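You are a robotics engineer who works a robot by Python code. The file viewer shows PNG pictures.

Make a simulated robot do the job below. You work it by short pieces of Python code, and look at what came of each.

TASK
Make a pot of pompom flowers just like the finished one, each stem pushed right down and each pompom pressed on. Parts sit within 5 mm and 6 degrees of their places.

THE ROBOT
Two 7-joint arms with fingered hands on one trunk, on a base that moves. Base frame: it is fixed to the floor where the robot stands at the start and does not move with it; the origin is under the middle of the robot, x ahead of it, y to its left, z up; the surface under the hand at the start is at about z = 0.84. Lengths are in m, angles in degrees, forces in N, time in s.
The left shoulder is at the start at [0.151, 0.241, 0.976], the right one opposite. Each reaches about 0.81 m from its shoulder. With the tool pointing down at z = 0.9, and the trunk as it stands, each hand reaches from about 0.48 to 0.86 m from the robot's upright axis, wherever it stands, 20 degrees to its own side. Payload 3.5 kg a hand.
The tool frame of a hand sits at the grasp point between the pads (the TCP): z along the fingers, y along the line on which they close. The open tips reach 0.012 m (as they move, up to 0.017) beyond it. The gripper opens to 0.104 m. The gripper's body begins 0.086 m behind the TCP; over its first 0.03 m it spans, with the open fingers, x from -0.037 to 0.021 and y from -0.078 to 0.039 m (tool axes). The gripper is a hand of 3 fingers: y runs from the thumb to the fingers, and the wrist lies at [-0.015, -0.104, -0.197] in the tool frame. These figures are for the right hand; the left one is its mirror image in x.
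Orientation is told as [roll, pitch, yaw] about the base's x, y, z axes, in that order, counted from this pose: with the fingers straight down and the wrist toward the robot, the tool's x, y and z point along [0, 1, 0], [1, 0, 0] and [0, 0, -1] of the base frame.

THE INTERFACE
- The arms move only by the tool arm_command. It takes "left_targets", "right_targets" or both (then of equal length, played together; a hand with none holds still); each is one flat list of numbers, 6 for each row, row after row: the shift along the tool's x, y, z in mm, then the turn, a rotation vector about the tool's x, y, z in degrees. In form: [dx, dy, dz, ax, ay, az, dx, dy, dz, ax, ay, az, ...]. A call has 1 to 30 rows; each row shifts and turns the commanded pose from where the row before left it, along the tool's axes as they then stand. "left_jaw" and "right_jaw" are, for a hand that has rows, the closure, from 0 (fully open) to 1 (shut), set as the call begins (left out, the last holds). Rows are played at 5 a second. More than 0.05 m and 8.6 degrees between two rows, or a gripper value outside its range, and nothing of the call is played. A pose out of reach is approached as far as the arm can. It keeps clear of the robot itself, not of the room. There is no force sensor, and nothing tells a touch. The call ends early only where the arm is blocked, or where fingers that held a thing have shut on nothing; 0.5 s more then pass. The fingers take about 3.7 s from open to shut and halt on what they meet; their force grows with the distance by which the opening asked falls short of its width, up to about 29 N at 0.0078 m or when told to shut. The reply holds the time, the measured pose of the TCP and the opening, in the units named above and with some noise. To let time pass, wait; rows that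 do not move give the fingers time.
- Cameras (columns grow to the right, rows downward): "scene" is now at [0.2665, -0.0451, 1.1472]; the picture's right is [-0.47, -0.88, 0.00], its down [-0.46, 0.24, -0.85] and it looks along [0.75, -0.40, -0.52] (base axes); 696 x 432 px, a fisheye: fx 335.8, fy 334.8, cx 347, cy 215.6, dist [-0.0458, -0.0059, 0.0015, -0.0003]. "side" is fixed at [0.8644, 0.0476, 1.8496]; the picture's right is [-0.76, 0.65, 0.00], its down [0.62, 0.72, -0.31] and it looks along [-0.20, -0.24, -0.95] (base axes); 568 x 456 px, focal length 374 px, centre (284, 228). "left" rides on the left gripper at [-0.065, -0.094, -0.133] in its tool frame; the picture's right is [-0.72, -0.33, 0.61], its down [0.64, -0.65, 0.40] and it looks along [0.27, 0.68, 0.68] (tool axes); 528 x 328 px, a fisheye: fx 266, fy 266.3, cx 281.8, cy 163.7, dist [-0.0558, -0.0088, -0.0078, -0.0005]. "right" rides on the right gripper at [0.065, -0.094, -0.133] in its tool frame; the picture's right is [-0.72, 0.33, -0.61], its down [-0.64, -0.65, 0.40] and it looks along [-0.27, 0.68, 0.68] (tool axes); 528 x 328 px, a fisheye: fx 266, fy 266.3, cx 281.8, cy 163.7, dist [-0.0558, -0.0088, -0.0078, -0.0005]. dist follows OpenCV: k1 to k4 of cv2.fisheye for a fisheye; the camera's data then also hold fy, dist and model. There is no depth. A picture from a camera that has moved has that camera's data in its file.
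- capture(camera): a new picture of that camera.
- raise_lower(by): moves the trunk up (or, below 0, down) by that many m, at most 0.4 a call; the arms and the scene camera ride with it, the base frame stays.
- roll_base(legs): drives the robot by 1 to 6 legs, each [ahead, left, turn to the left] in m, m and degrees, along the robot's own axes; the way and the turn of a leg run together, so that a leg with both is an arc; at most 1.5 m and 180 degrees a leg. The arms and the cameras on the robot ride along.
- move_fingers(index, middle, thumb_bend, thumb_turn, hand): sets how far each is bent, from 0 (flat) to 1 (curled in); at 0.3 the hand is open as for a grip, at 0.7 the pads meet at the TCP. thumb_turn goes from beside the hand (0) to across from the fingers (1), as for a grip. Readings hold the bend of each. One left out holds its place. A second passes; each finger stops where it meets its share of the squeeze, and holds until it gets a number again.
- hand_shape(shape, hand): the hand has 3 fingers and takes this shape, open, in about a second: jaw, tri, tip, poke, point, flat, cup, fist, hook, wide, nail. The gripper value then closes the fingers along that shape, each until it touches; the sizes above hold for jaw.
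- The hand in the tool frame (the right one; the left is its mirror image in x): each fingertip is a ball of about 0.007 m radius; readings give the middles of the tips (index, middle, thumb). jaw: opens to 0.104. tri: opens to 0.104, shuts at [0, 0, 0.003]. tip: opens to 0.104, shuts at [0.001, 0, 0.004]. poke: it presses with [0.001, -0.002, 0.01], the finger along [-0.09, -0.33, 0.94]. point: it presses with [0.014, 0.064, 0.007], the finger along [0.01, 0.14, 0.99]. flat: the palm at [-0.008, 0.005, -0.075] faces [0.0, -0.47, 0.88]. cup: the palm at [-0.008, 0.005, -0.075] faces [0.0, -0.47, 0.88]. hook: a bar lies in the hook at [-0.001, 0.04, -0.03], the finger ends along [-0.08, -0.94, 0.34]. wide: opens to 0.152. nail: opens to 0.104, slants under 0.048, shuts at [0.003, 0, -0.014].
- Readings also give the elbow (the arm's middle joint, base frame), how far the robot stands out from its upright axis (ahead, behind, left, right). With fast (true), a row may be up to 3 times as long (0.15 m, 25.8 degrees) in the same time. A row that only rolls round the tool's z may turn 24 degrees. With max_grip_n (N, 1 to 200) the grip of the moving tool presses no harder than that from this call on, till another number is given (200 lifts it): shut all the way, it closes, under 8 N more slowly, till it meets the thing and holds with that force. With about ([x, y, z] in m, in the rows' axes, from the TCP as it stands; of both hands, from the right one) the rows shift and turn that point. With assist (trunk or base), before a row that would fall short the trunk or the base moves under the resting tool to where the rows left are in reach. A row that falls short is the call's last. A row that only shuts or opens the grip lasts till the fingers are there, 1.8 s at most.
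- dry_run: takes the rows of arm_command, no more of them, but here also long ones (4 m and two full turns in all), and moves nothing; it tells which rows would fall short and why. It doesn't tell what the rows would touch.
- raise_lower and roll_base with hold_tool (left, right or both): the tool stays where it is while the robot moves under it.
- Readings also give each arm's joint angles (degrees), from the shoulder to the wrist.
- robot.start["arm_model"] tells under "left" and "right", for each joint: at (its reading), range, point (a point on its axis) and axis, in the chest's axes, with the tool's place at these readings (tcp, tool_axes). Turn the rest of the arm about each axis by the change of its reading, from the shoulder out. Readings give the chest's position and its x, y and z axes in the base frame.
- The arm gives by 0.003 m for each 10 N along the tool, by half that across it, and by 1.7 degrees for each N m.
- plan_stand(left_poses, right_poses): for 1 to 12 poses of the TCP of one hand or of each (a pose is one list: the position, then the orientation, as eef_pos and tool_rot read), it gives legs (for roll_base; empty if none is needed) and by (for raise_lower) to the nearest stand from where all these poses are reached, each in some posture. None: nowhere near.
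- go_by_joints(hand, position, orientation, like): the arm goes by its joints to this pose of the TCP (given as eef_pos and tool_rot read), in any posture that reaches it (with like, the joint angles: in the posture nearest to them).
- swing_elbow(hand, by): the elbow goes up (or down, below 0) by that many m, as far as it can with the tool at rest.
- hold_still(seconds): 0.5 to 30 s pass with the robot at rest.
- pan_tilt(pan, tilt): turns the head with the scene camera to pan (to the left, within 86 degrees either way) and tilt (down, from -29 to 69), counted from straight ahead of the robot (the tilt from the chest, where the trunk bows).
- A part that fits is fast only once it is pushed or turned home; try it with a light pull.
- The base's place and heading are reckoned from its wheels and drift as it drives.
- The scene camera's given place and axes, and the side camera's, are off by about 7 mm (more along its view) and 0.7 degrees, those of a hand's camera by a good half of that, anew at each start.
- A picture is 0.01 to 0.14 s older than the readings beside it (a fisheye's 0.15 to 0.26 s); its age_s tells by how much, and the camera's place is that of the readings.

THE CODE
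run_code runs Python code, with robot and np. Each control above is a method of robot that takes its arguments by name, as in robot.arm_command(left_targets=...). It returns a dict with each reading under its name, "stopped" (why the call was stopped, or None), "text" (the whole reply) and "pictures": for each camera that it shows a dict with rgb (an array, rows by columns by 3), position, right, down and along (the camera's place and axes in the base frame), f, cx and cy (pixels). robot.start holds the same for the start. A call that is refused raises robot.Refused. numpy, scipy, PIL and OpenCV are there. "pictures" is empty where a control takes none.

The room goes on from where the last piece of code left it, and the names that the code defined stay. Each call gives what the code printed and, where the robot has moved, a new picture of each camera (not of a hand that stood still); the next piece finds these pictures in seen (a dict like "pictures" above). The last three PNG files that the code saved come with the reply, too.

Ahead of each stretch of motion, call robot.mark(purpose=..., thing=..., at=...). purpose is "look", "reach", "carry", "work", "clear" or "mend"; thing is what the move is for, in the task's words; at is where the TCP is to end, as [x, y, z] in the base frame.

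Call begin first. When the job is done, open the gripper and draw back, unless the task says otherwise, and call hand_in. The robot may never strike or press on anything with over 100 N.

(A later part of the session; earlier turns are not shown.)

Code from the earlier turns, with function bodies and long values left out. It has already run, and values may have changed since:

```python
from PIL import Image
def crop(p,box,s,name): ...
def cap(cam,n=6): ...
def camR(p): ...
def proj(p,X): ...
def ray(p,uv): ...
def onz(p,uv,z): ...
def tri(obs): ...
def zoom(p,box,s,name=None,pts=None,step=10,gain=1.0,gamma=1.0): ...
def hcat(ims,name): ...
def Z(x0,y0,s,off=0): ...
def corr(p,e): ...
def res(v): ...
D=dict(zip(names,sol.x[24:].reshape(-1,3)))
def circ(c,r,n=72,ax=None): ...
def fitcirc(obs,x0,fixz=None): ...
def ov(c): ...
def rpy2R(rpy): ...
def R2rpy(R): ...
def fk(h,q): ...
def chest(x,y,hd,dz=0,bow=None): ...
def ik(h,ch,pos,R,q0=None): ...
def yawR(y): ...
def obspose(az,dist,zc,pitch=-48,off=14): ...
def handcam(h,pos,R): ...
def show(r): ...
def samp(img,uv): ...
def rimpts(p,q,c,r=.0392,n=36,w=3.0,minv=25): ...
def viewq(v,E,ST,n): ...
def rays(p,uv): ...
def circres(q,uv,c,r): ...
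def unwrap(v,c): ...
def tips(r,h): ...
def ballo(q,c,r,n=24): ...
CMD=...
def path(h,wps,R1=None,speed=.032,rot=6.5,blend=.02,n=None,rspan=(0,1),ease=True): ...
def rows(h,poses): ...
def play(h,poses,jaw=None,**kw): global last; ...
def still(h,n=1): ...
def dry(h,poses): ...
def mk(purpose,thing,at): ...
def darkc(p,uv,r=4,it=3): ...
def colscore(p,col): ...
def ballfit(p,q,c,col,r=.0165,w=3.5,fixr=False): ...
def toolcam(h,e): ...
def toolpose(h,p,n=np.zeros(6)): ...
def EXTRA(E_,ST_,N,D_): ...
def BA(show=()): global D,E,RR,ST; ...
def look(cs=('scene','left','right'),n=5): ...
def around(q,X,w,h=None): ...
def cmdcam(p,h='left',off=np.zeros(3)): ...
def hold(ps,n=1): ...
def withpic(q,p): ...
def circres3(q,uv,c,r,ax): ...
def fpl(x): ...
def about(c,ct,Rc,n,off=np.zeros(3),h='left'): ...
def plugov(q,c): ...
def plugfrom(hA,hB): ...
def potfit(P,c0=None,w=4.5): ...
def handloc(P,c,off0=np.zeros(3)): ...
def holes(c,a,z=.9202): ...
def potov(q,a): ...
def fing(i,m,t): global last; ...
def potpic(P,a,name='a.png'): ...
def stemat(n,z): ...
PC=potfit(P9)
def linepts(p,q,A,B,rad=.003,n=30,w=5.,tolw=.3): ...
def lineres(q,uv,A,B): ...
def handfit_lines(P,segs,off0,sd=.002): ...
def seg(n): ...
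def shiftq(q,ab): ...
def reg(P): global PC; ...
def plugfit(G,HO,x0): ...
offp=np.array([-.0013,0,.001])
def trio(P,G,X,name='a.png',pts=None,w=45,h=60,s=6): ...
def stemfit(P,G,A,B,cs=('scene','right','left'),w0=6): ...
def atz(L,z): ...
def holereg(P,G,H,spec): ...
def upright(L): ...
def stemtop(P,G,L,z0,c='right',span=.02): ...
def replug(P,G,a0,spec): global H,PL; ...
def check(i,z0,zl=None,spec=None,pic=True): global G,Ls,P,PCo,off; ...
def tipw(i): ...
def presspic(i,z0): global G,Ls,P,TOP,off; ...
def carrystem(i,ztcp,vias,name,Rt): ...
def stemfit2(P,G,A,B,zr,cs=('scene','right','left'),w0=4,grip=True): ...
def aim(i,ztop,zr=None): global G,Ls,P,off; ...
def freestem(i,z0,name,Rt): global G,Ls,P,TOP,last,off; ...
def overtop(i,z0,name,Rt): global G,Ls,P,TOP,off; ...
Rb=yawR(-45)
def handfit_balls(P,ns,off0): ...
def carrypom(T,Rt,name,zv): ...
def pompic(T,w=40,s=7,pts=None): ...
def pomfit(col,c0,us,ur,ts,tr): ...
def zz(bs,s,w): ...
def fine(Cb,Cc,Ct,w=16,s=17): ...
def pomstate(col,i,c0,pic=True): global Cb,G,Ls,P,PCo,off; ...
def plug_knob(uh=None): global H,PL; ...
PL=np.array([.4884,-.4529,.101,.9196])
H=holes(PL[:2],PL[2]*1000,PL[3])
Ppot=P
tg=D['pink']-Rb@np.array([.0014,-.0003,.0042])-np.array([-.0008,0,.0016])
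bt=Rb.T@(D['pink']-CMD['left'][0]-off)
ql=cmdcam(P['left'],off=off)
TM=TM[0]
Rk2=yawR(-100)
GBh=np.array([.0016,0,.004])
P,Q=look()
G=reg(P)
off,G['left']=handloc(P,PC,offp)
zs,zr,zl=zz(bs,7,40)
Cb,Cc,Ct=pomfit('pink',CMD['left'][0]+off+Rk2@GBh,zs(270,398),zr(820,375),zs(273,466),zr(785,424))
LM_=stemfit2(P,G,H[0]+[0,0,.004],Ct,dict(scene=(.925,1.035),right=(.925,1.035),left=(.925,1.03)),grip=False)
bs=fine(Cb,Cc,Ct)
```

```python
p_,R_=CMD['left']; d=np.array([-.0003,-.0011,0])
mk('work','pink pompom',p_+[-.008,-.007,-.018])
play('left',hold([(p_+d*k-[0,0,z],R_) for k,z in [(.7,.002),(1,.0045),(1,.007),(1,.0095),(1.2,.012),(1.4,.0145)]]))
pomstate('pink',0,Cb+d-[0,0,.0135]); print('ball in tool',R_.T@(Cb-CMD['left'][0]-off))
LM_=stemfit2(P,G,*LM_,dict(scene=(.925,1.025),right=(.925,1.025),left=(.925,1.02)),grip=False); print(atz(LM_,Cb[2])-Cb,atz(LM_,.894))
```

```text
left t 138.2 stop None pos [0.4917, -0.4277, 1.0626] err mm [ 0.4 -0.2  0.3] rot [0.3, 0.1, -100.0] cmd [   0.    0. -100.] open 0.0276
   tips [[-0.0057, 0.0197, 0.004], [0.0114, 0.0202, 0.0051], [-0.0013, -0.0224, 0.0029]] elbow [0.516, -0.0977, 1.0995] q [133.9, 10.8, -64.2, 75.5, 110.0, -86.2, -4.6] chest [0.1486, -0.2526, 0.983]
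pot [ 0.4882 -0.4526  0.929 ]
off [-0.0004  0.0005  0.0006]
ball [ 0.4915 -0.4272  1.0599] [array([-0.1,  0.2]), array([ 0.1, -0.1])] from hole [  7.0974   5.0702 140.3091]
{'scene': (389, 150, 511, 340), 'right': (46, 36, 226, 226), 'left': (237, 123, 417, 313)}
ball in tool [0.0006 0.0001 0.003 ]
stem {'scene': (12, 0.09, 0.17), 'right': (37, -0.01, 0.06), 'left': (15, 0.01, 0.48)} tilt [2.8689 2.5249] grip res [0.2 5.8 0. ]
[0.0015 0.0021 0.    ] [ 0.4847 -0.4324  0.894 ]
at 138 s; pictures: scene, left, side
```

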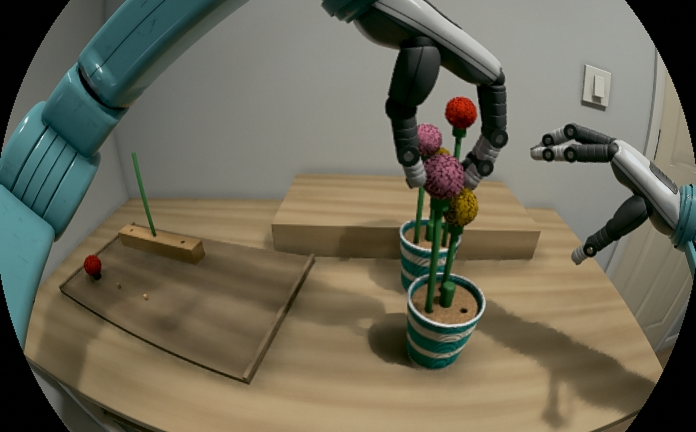

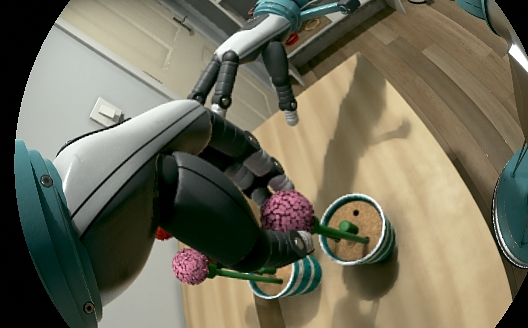

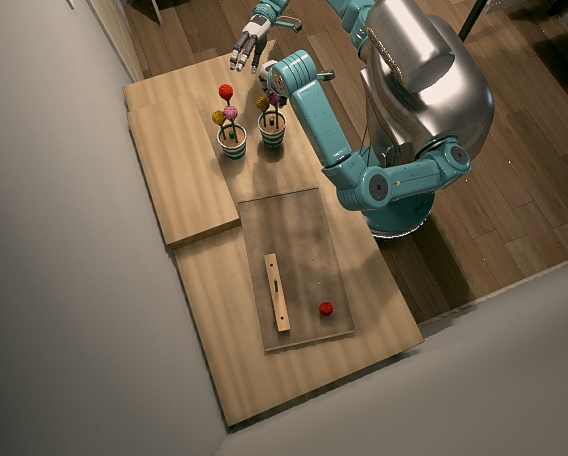

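```python
p_,R_=CMD['left']; d=np.r_[np.array([.4840,-.4328])-Cb[:2],0]
play('left',hold([(p_+d*k-[0,0,z],R_) for k,z in [(.3,.001),(.7,.002),(1,.003),(1,.005),(1,.0075)]]))
pomstate('pink',0,np.r_[(Cb+d)[:2],1.056]); print('ball in tool',R_.T@(Cb-CMD['left'][0]-off))
LM_=stemfit2(P,G,H[0]+[0,0,.004],Cb,dict(scene=(.925,1.025),right=(.925,1.025),left=(.925,1.02)),grip=False); print(atz(LM_,Cb[2])-Cb,atz(LM_,.894))
```

```text
left t 139.5 stop None pos [0.4838, -0.4338, 1.0577] err mm [-0.1 -0.7  2.9] rot [0.3, -0.1, -100.1] cmd [   0.    0. -100.] open 0.0274
   tips [[-0.0057, 0.0197, 0.004], [0.0109, 0.0192, 0.0043], [-0.0013, -0.0224, 0.0029]] elbow [0.5159, -0.0976, 1.1017] q [133.5, 10.3, -64.4, 77.2, 109.3, -85.1, -2.9] chest [0.1483, -0.2547, 0.984]
pot [ 0.4884 -0.4526  0.9289]
off [-0.0011 -0.0002  0.0028]
ball [ 0.483  -0.433   1.0558] [array([ 0. , -0.1]), array([-0.,  0.])] from hole [ -1.3856  -0.7271 136.2147]
{'scene': (390, 154, 510, 340), 'right': (47, 40, 223, 226), 'left': (235, 136, 411, 322)}
ball in tool [ 0.0002 -0.0004  0.0018]
stem {'scene': (4, -0.04, 0.14), 'right': (38, 0.0, 0.05), 'left': (24, -0.01, 0.16)} tilt [-0.4835 -0.5239] grip res [-0.9  3.6  0. ]
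[ 0.0007 -0.0006  0.    ] [ 0.485  -0.4322  0.894 ]
at 140 s; pictures: scene, left, side, a.png
```

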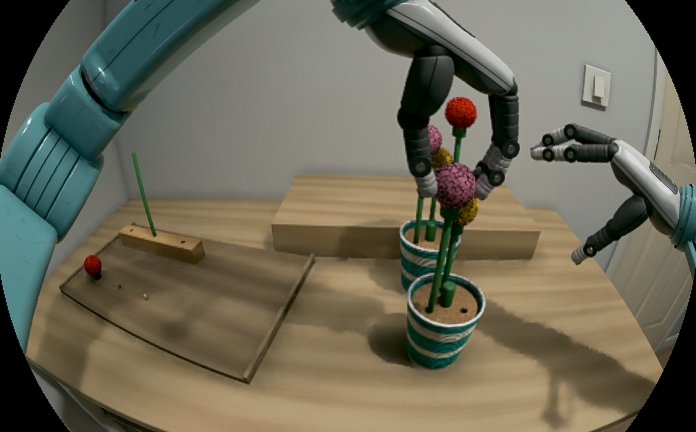

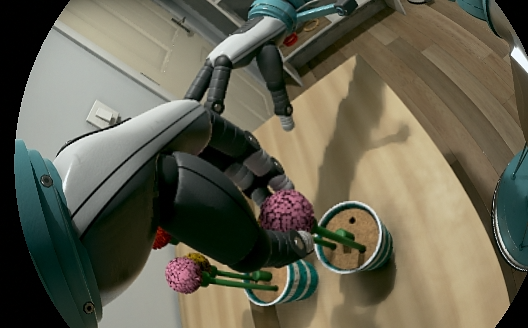

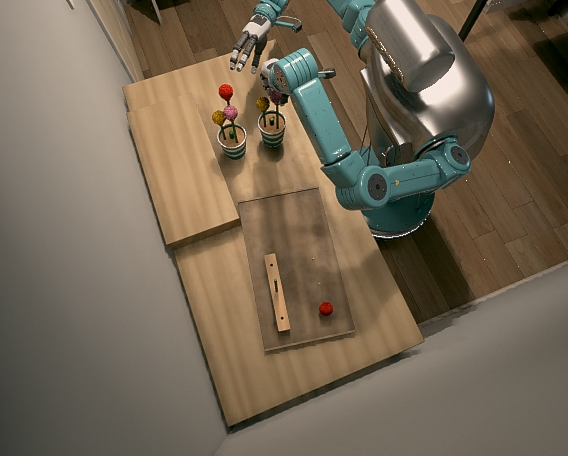

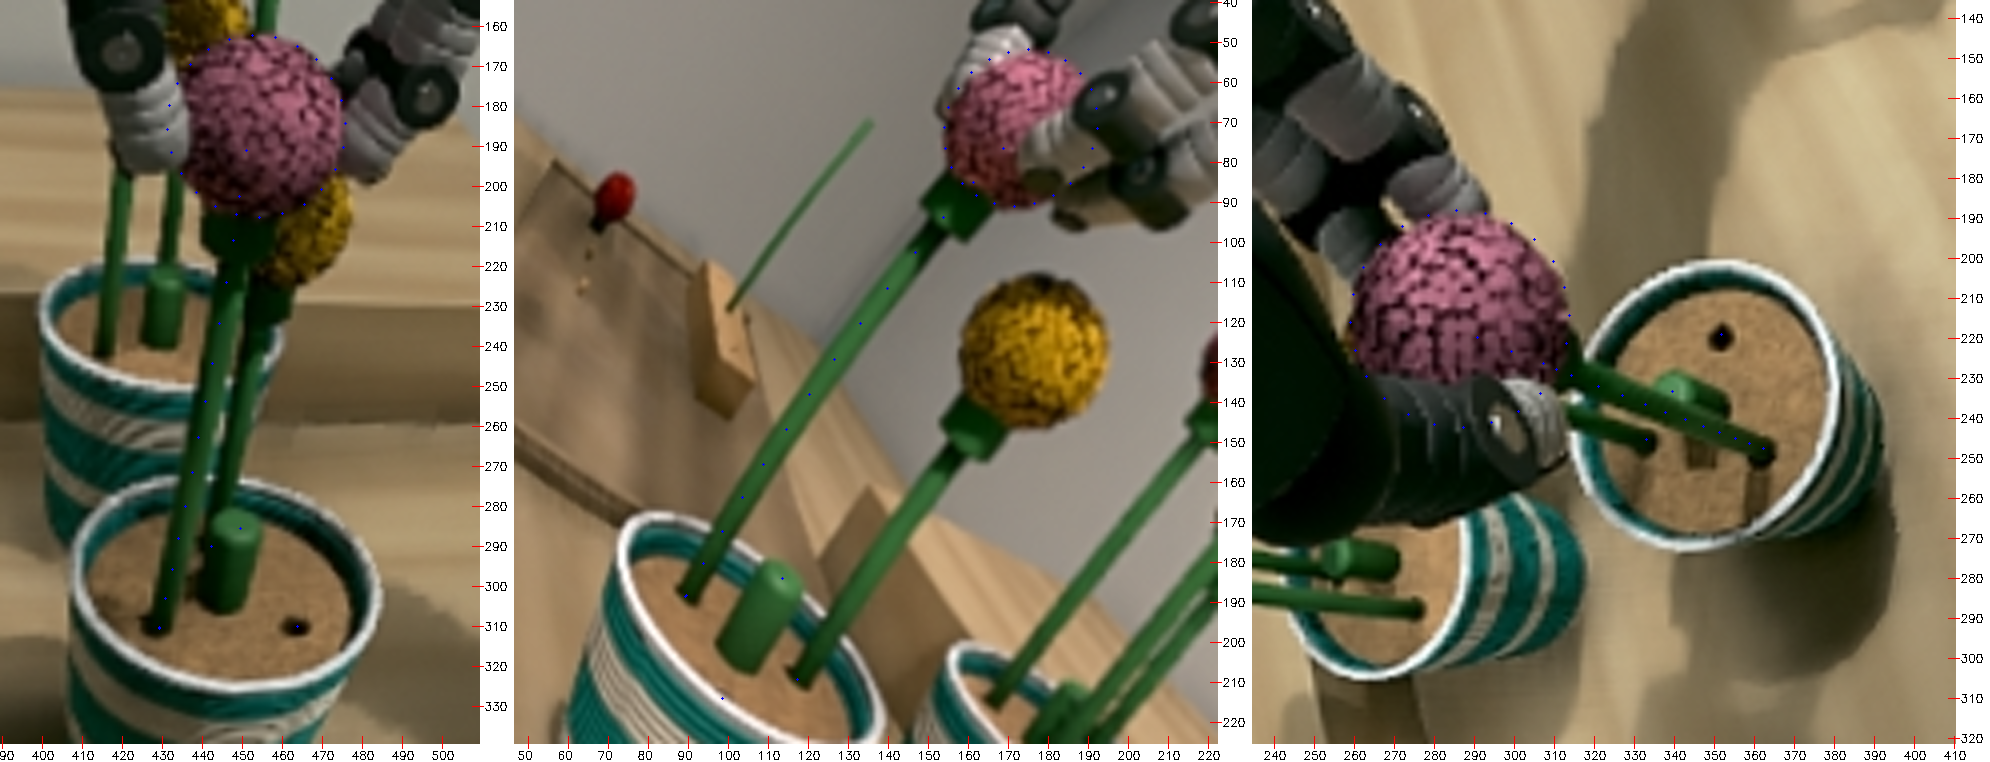

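```python
pomstate('pink',0,[0.483,-0.433,1.0558])
Image.fromarray(P['scene']['rgb']).save('b.png'); Image.fromarray(P['right']['rgb']).save('c.png')
```

```text
pot [ 0.4883 -0.4526  0.9289]
off [-0.0011 -0.0002  0.0029]
ball [ 0.4832 -0.433   1.0557] [array([ 0. , -0.1]), array([-0.1,  0. ])] from hole [ -1.2405  -0.6924 136.1122]
{'scene': (391, 155, 509, 339), 'right': (48, 41, 222, 225), 'left': (236, 137, 410, 321)}
at 140 s; pictures: a.png, b.png, c.png
```

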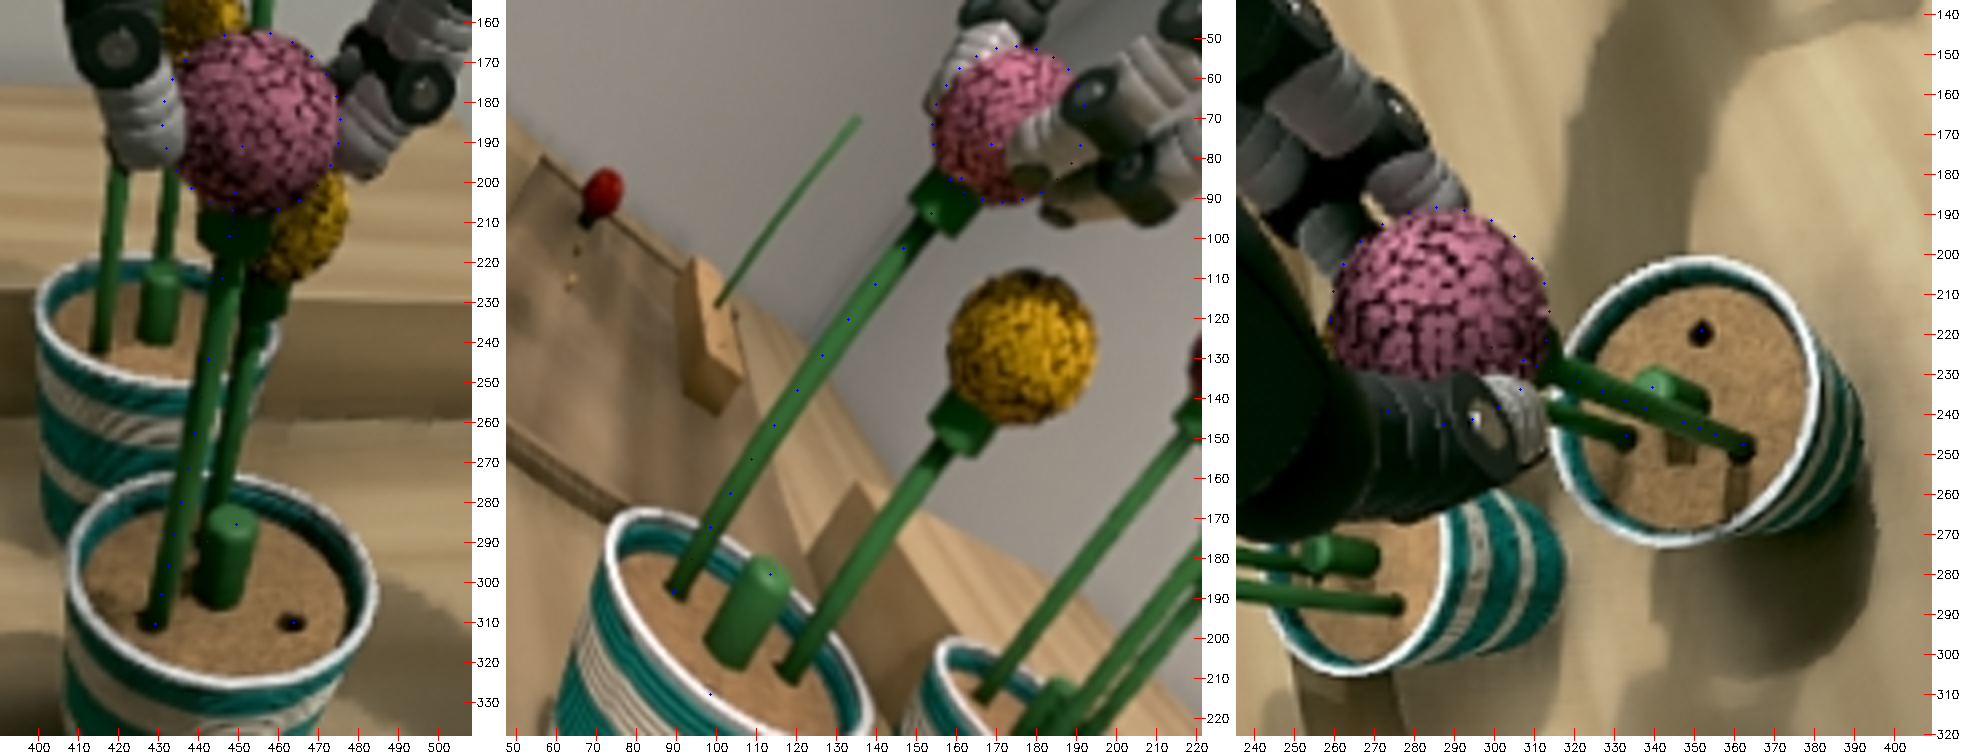

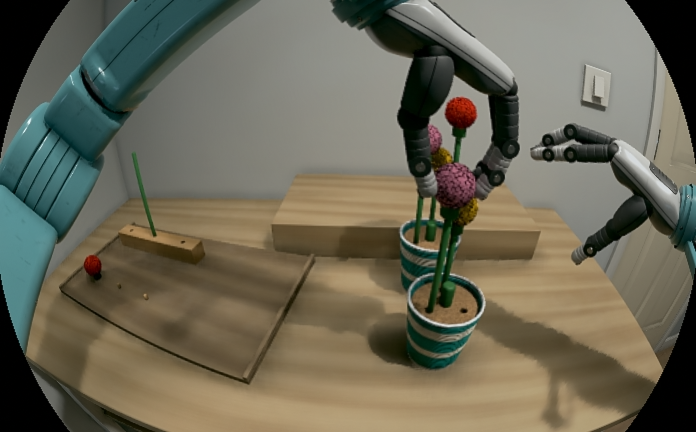

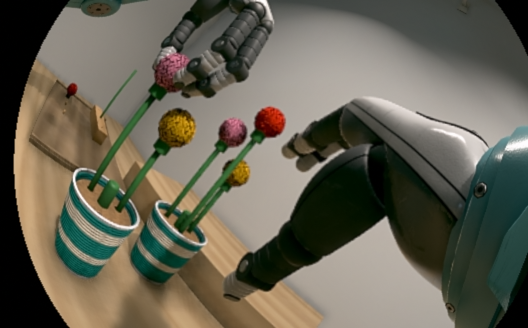

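```python
p0_,Rk2=CMD['left'][0].copy(),CMD['left'][1].copy()
mk('work','pink pompom',p0_+[0.0005,0.0002,.0145])
play('left',hold([(p0_+[0.0005*k,0.0002*k,d],Rk2) for k,d in ((.3,.002),(.6,.0055),(1,.010),(1,.0145))]))
pomstate('pink',0,[0.4837,-0.433,1.068])
```

```text
left t 140.7 stop None pos [0.4846, -0.4341, 1.0695] err mm [ 0.2 -1.2  0.2] rot [0.3, 0.1, -100.1] cmd [   0.    0. -100.] open 0.0277
   tips [[-0.0057, 0.0197, 0.004], [0.0109, 0.0199, 0.005], [0.0005, -0.0225, 0.0025]] elbow [0.5134, -0.1081, 1.1021] q [134.7, 9.2, -63.7, 74.2, 109.8, -86.7, -4.0] chest [0.1487, -0.255, 0.9838]
pot [ 0.4883 -0.4526  0.9289]
off [ 0.0001  0.0007 -0.0021]
ball [ 0.4851 -0.4327  1.065 ] [array([-0.1,  0.4]), array([ 0.3, -0.2])] from hole [  0.6579  -0.37   145.3854]
{'scene': (388, 146, 514, 340), 'right': (46, 32, 230, 226), 'left': (234, 131, 418, 325)}
at 141 s; pictures: scene, left, side
```

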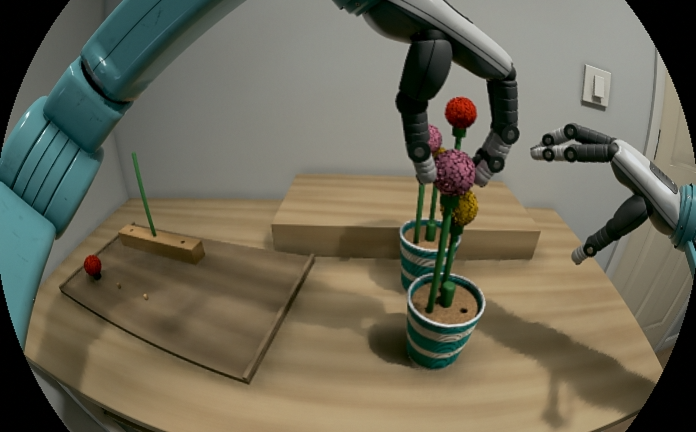

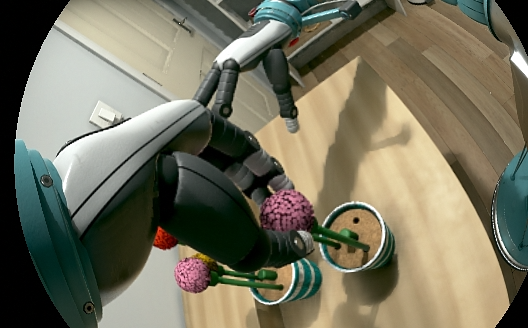

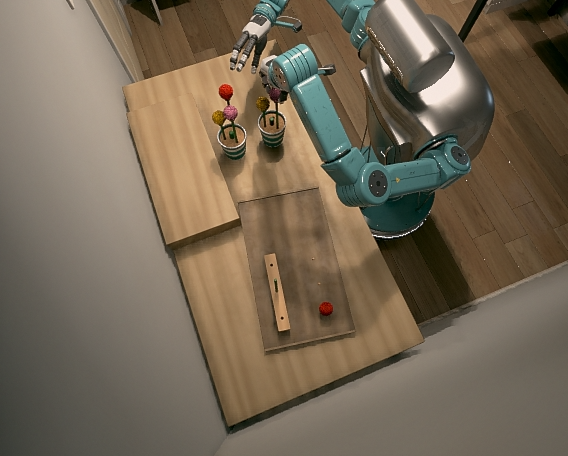

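View /tmp/a.png

```text
The path /tmp/a.png does not exist. Please provide a valid path.
```

```python
pomstate('pink',0,Cb)
bs={c:around(G[c],Cb-[0,0,.025],22,22) for c in ['scene','right','left']}
hcat([zoom(P[c],bs[c],12,gamma=.7) for c in bs],'b.png')
bs={c:around(G[c],H[0]+[0,0,.004],40,30) for c in ['scene','right','left']}
hcat([zoom(P[c],bs[c],7,gamma=.8,pts=proj(G[c],np.array(list(H)+[[*PL[:2],.944]]))) for c in bs],'c.png')
```

```text
pot [ 0.4883 -0.4526  0.9289]
off [ 0.0002  0.0007 -0.0021]
ball [ 0.4851 -0.4324  1.065 ] [array([-0.1,  0.3]), array([ 0.3, -0.1])] from hole [  0.7502  -0.1425 145.3789]
{'scene': (388, 146, 514, 340), 'right': (46, 32, 230, 226), 'left': (234, 131, 418, 325)}
at 141 s; pictures: b.png, c.png
```

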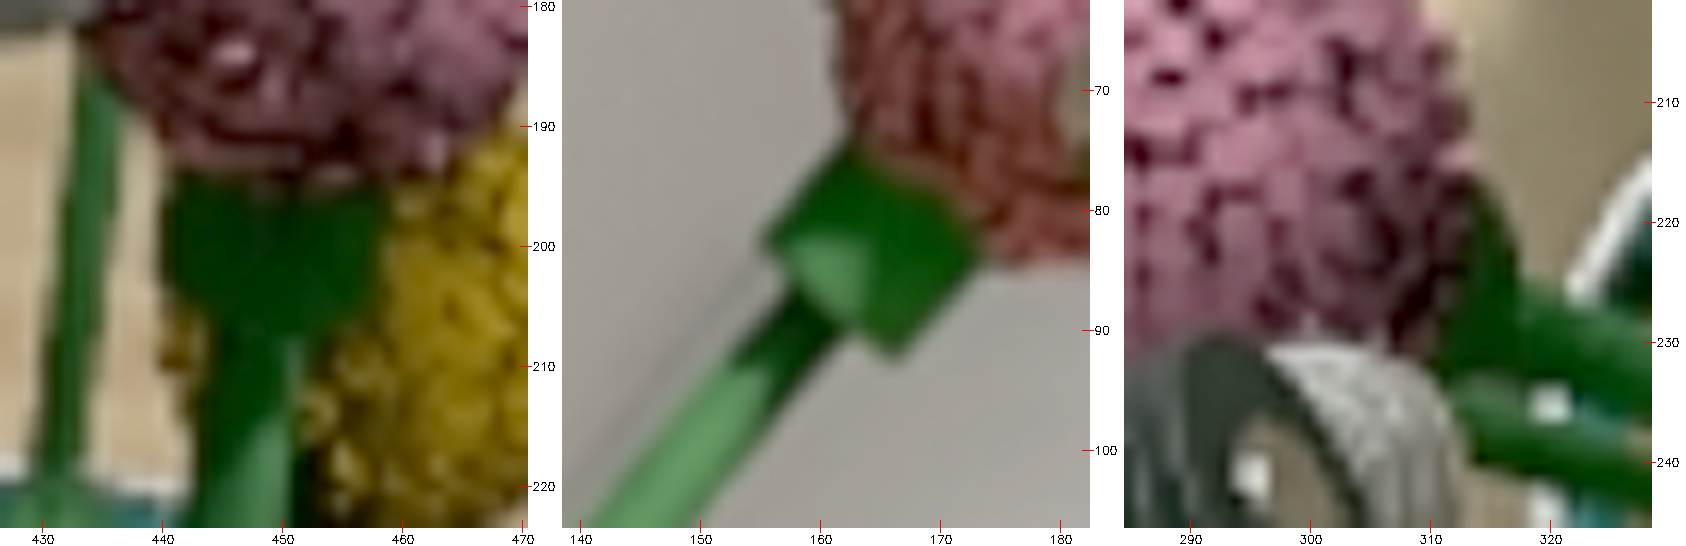

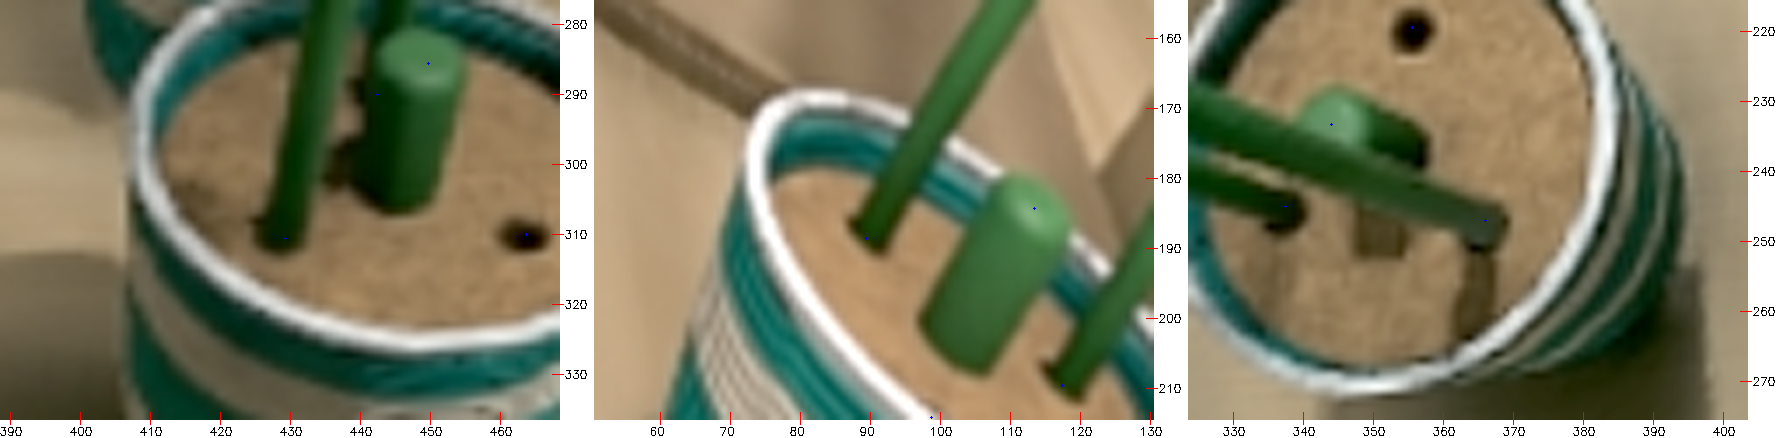

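```python
p1_=CMD['left'][0].copy()
mk('work','pink pompom',p1_+[0,0,.004])
play('left',hold([(p1_+[0,0,.002],Rk2),(p1_+[0,0,.004],Rk2)]))
pomstate('pink',0,Cb+[0,0,.004])
bs={c:around(G[c],Cb-[0,0,.025],22,22) for c in ['scene','right','left']}
hcat([zoom(P[c],bs[c],12,gamma=.7,pts=proj(G[c],circ(np.r_[Cb[:2],1.038],.003,12))) for c in bs],'b.png')
```

```text
left t 141.4 stop None pos [0.4845, -0.4334, 1.0739] err mm [ 0.1 -0.5  0.6] rot [0.3, 0.1, -100.1] cmd [   0.    0. -100.] open 0.0277
   tips [[-0.0057, 0.0197, 0.004], [0.0109, 0.0199, 0.005], [0.0005, -0.0225, 0.0025]] elbow [0.5117, -0.1048, 1.1091] q [135.2, 8.9, -63.5, 73.4, 110.0, -87.1, -4.2] chest [0.1487, -0.2549, 0.9838]
pot [ 0.4882 -0.4526  0.929 ]
off [-0.0001 -0.0002 -0.0026]
ball [ 0.485  -0.4336  1.0686] [array([-0.1,  0.4]), array([ 0.3, -0.2])] from hole [  0.6477  -1.3129 148.9954]
{'scene': (387, 142, 515, 340), 'right': (45, 29, 233, 227), 'left': (233, 130, 421, 328)}
at 141 s; pictures: scene, left, side, b.png
```

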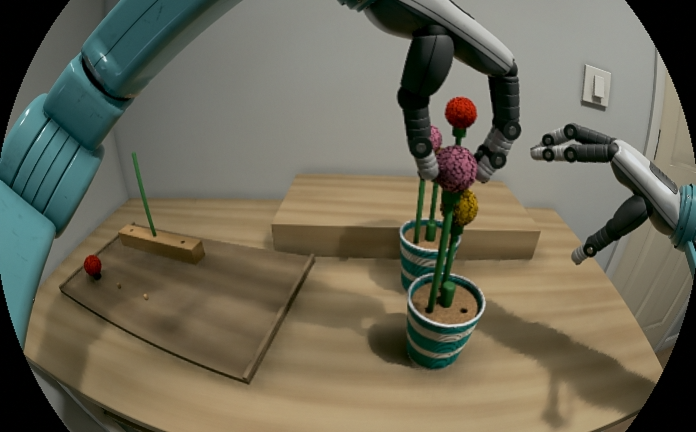

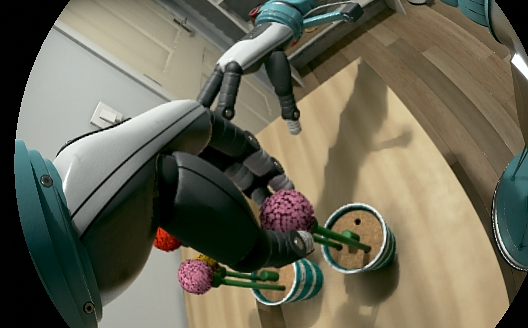

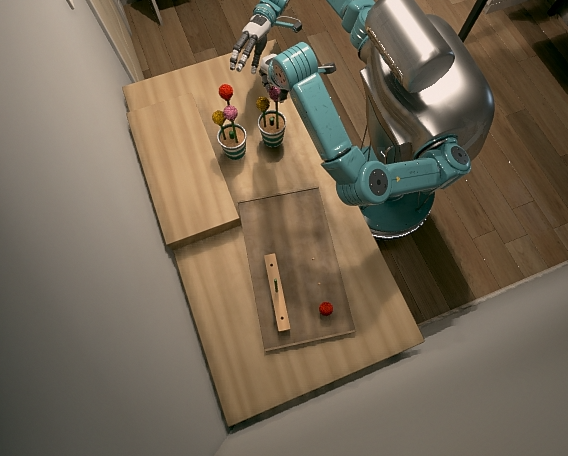

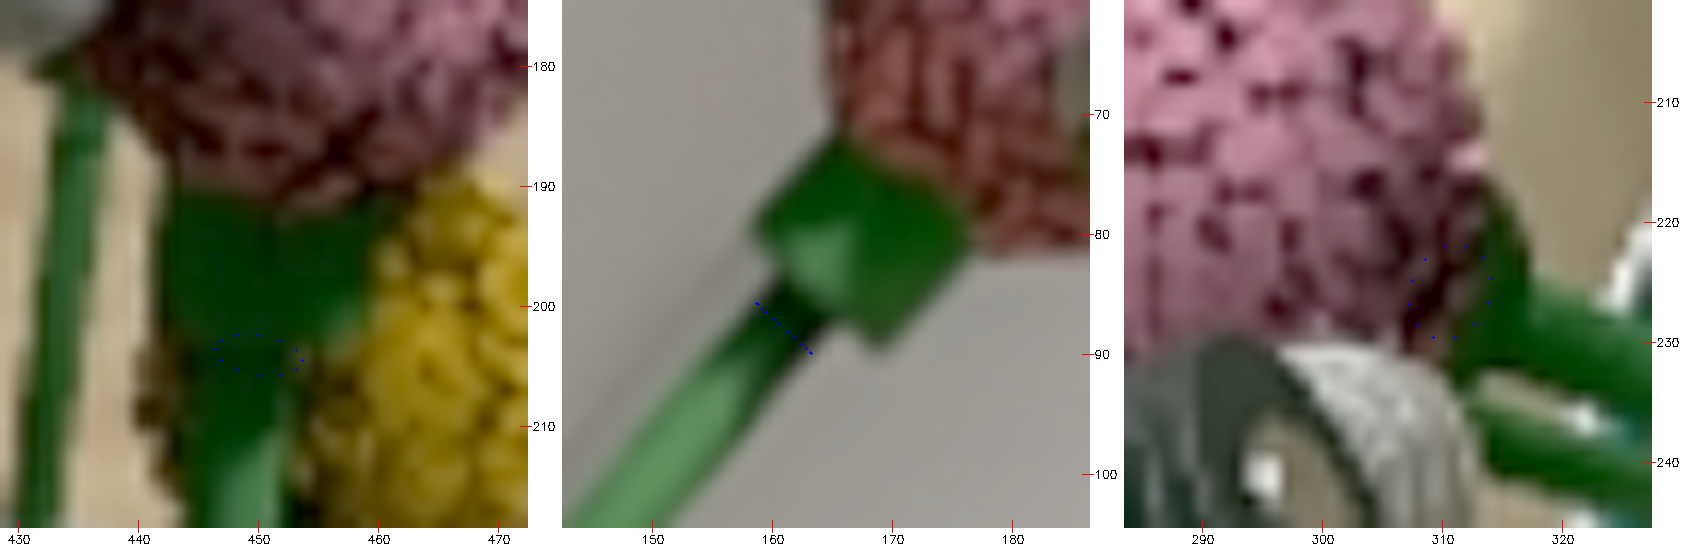

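```python
Ls=stemfit2(P,G,H[0]+[0,0,.005],Cb,dict(scene=(.927,1.0),right=(.927,1.025),left=(.927,.99)),grip=False,w0=5)
print('foot-hole',(atz(Ls,.906)-H[0])*1000,'mouth',(atz(Ls,.9196)-H[0])*1000,'at ball',(atz(Ls,Cb[2])-Cb)*1000)
print(CMD['left'][0],off,Rk2.T@(Cb-CMD['left'][0]-off))
```

```text
stem {'scene': (5, -0.09, 0.18), 'right': (37, 0.0, 0.05), 'left': (24, 0.02, 0.13)} tilt [-0.0729 -0.6439] grip res [-1.4  3.1  0. ]
foot-hole [  0.508    0.1366 -13.6   ] mouth [ 0.4907 -0.0163  0.    ] at ball [-0.3467 -0.3779  0.    ]
[ 0.4844 -0.4329  1.0733] [-0.0001 -0.0002 -0.0026] [0.0009 0.0003 0.0021]
at 141 s; pictures: none, as the robot has not moved
```

```python
p1_=CMD['left'][0].copy(); tg=np.array([.4847,-.4323,1.0540])
mk('work','pink pompom',tg)
play('left',hold([(p1_+(tg-p1_)*u,Rk2) for u in (.15,.42,.7,.9,1)]))
pomstate('pink',0,[0.484,-0.433,1.0557])
Ls=stemfit2(P,G,H[0]+[0,0,.005],Cb,dict(scene=(.927,1.0),right=(.927,1.015),left=(.927,.98)),grip=False,w0=5)
print('foot-hole',(atz(Ls,.8936)-H[0])*1000,'mouth',(atz(Ls,.9196)-H[0])*1000,'at ball',(atz(Ls,Cb[2])-Cb)*1000)
print(CMD['left'][0],off,Rk2.T@(Cb-CMD['left'][0]-off))
```

```text
left t 142.7 stop None pos [0.4836, -0.4323, 1.0583] err mm [-1.1  0.   4.3] rot [0.3, -0.1, -100.0] cmd [   0.    0. -100.] open 0.0272
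   tips [[-0.0057, 0.0197, 0.004], [0.0107, 0.0194, 0.0048], [0.0005, -0.0225, 0.0025]] elbow [0.5146, -0.1006, 1.0974] q [133.1, 10.3, -63.8, 77.3, 108.8, -85.4, -2.8] chest [0.1484, -0.2548, 0.984]
pot [ 0.4885 -0.4527  0.9287]
off [-0.0012 -0.0002  0.0036]
ball [ 0.4839 -0.4326  1.0555] [array([-0.,  0.]), array([ 0., -0.])] from hole [ -0.5275  -0.2878 135.8622]
{'scene': (391, 156, 509, 340), 'right': (48, 42, 222, 226), 'left': (236, 136, 410, 320)}
stem {'scene': (7, -0.15, 0.18), 'right': (37, 0.01, 0.05), 'left': (18, 0.04, 0.1)} tilt [-0.2274 -0.26  ] grip res [-0.9  3.5  0. ]
foot-hole [  0.6952   0.2182 -26.    ] mouth [0.592  0.1002 0.    ] at ball [ 0.5804 -0.2285  0.    ]
[ 0.4847 -0.4323  1.054 ] [-0.0012 -0.0002  0.0036] [0.0004 0.0001 0.0021]
at 143 s; pictures: scene, left, side, a.png
```

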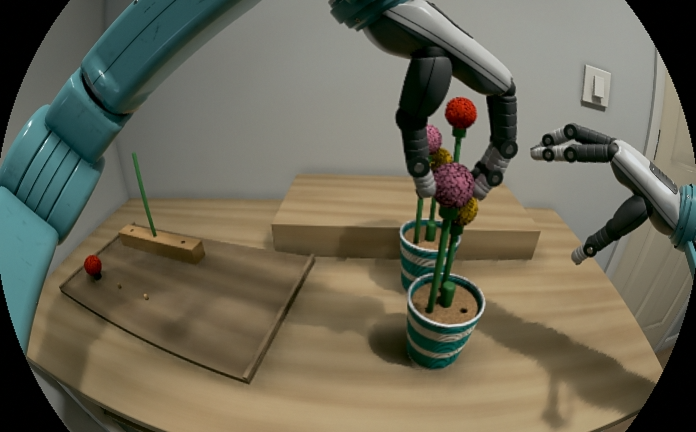

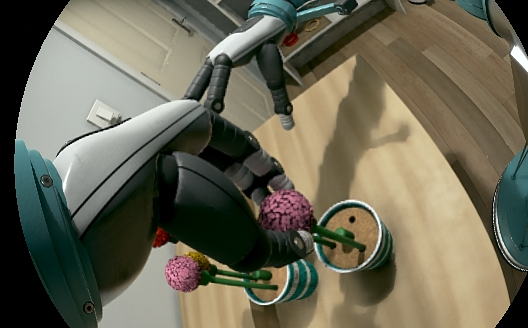

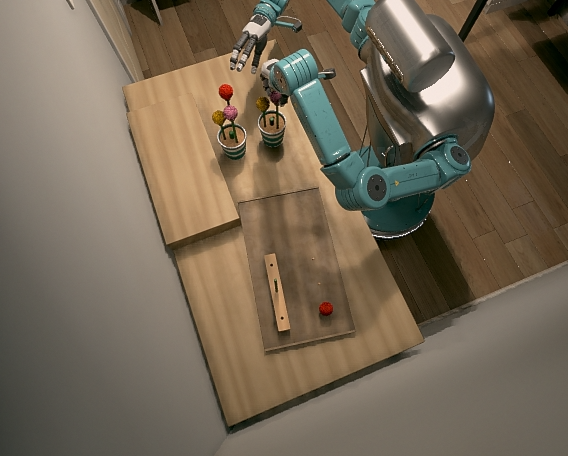

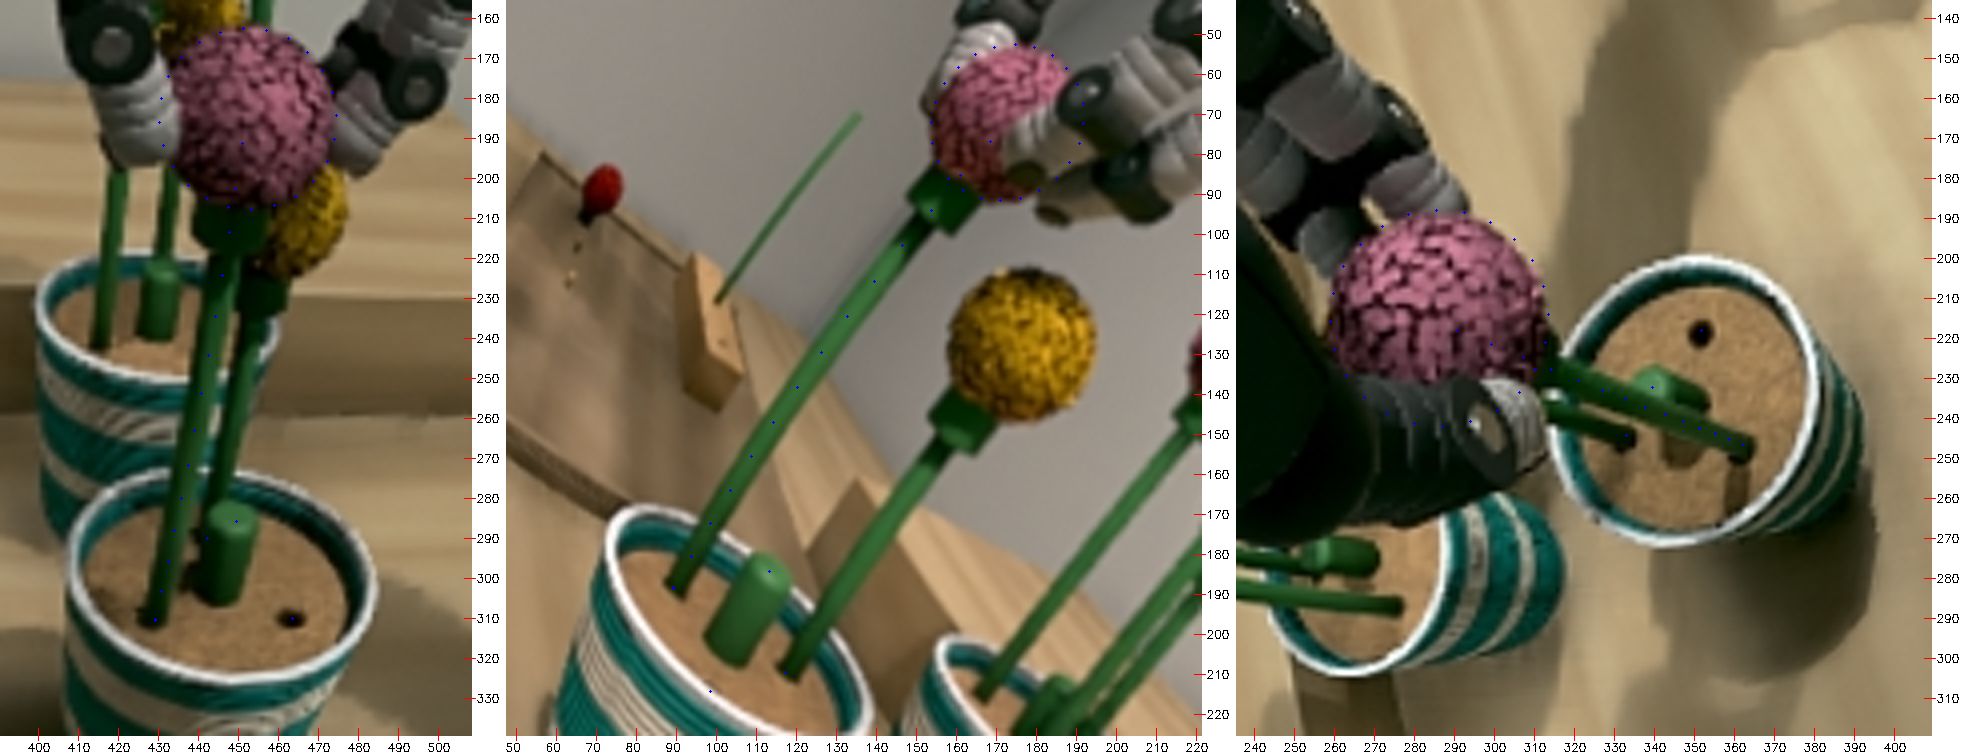

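```python
p1_=CMD['left'][0].copy()
mk('clear','pink pompom',p1_+[0,0,.045])
play('left',[(p1_+[0,0,.002],Rk2),(p1_+[0,0,.0036],Rk2)])
play('left',[(p1_+[0,0,d],Rk2) for d in (.0037,.0038,.0039,.004)],jaw=.58)
pomstate('pink',0,Cb)
print(CMD['left'][0],off,Rk2.T@(Cb-CMD['left'][0]-off))
```

```text
left t 143.4 stop None pos [0.484, -0.4321, 1.0581] err mm [-0.7  0.2  0.5] rot [0.3, 0.0, -100.0] cmd [   0.    0. -100.] open 0.0273
   tips [[-0.0057, 0.0197, 0.004], [0.0107, 0.0194, 0.0048], [0.0005, -0.0225, 0.0025]] elbow [0.5148, -0.1001, 1.0977] q [133.2, 10.2, -63.8, 77.0, 108.9, -85.6, -2.9] chest [0.1486, -0.2549, 0.9838]
left t 145.4 stop None pos [0.4844, -0.4321, 1.0578] err mm [-0.3  0.2 -0.2] rot [0.3, 0.1, -100.1] cmd [   0.    0. -100.] open 0.0427
   tips [[-0.0073, 0.0283, 0.0045], [0.0107, 0.0291, 0.0037], [-0.0001, -0.0294, 0.003]] elbow [0.5161, -0.0989, 1.0989] q [133.6, 10.4, -64.7, 77.0, 109.6, -85.0, -3.2] chest [0.1484, -0.2548, 0.9845]
pot [ 0.4882 -0.4525  0.9289]
off [-0.0009  0.0004 -0.0006]
ball [ 0.4842 -0.4322  1.0557] [array([ 0. , -0.1]), array([-0.1,  0.1])] from hole [ -0.1594   0.1227 136.0794]
{'scene': (391, 156, 509, 340), 'right': (48, 41, 222, 225), 'left': (236, 135, 410, 319)}
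[ 0.4847 -0.4323  1.058 ] [-0.0009  0.0004 -0.0006] [0.0004 0.0002 0.0018]
at 145 s; pictures: scene, left, side, a.png
```

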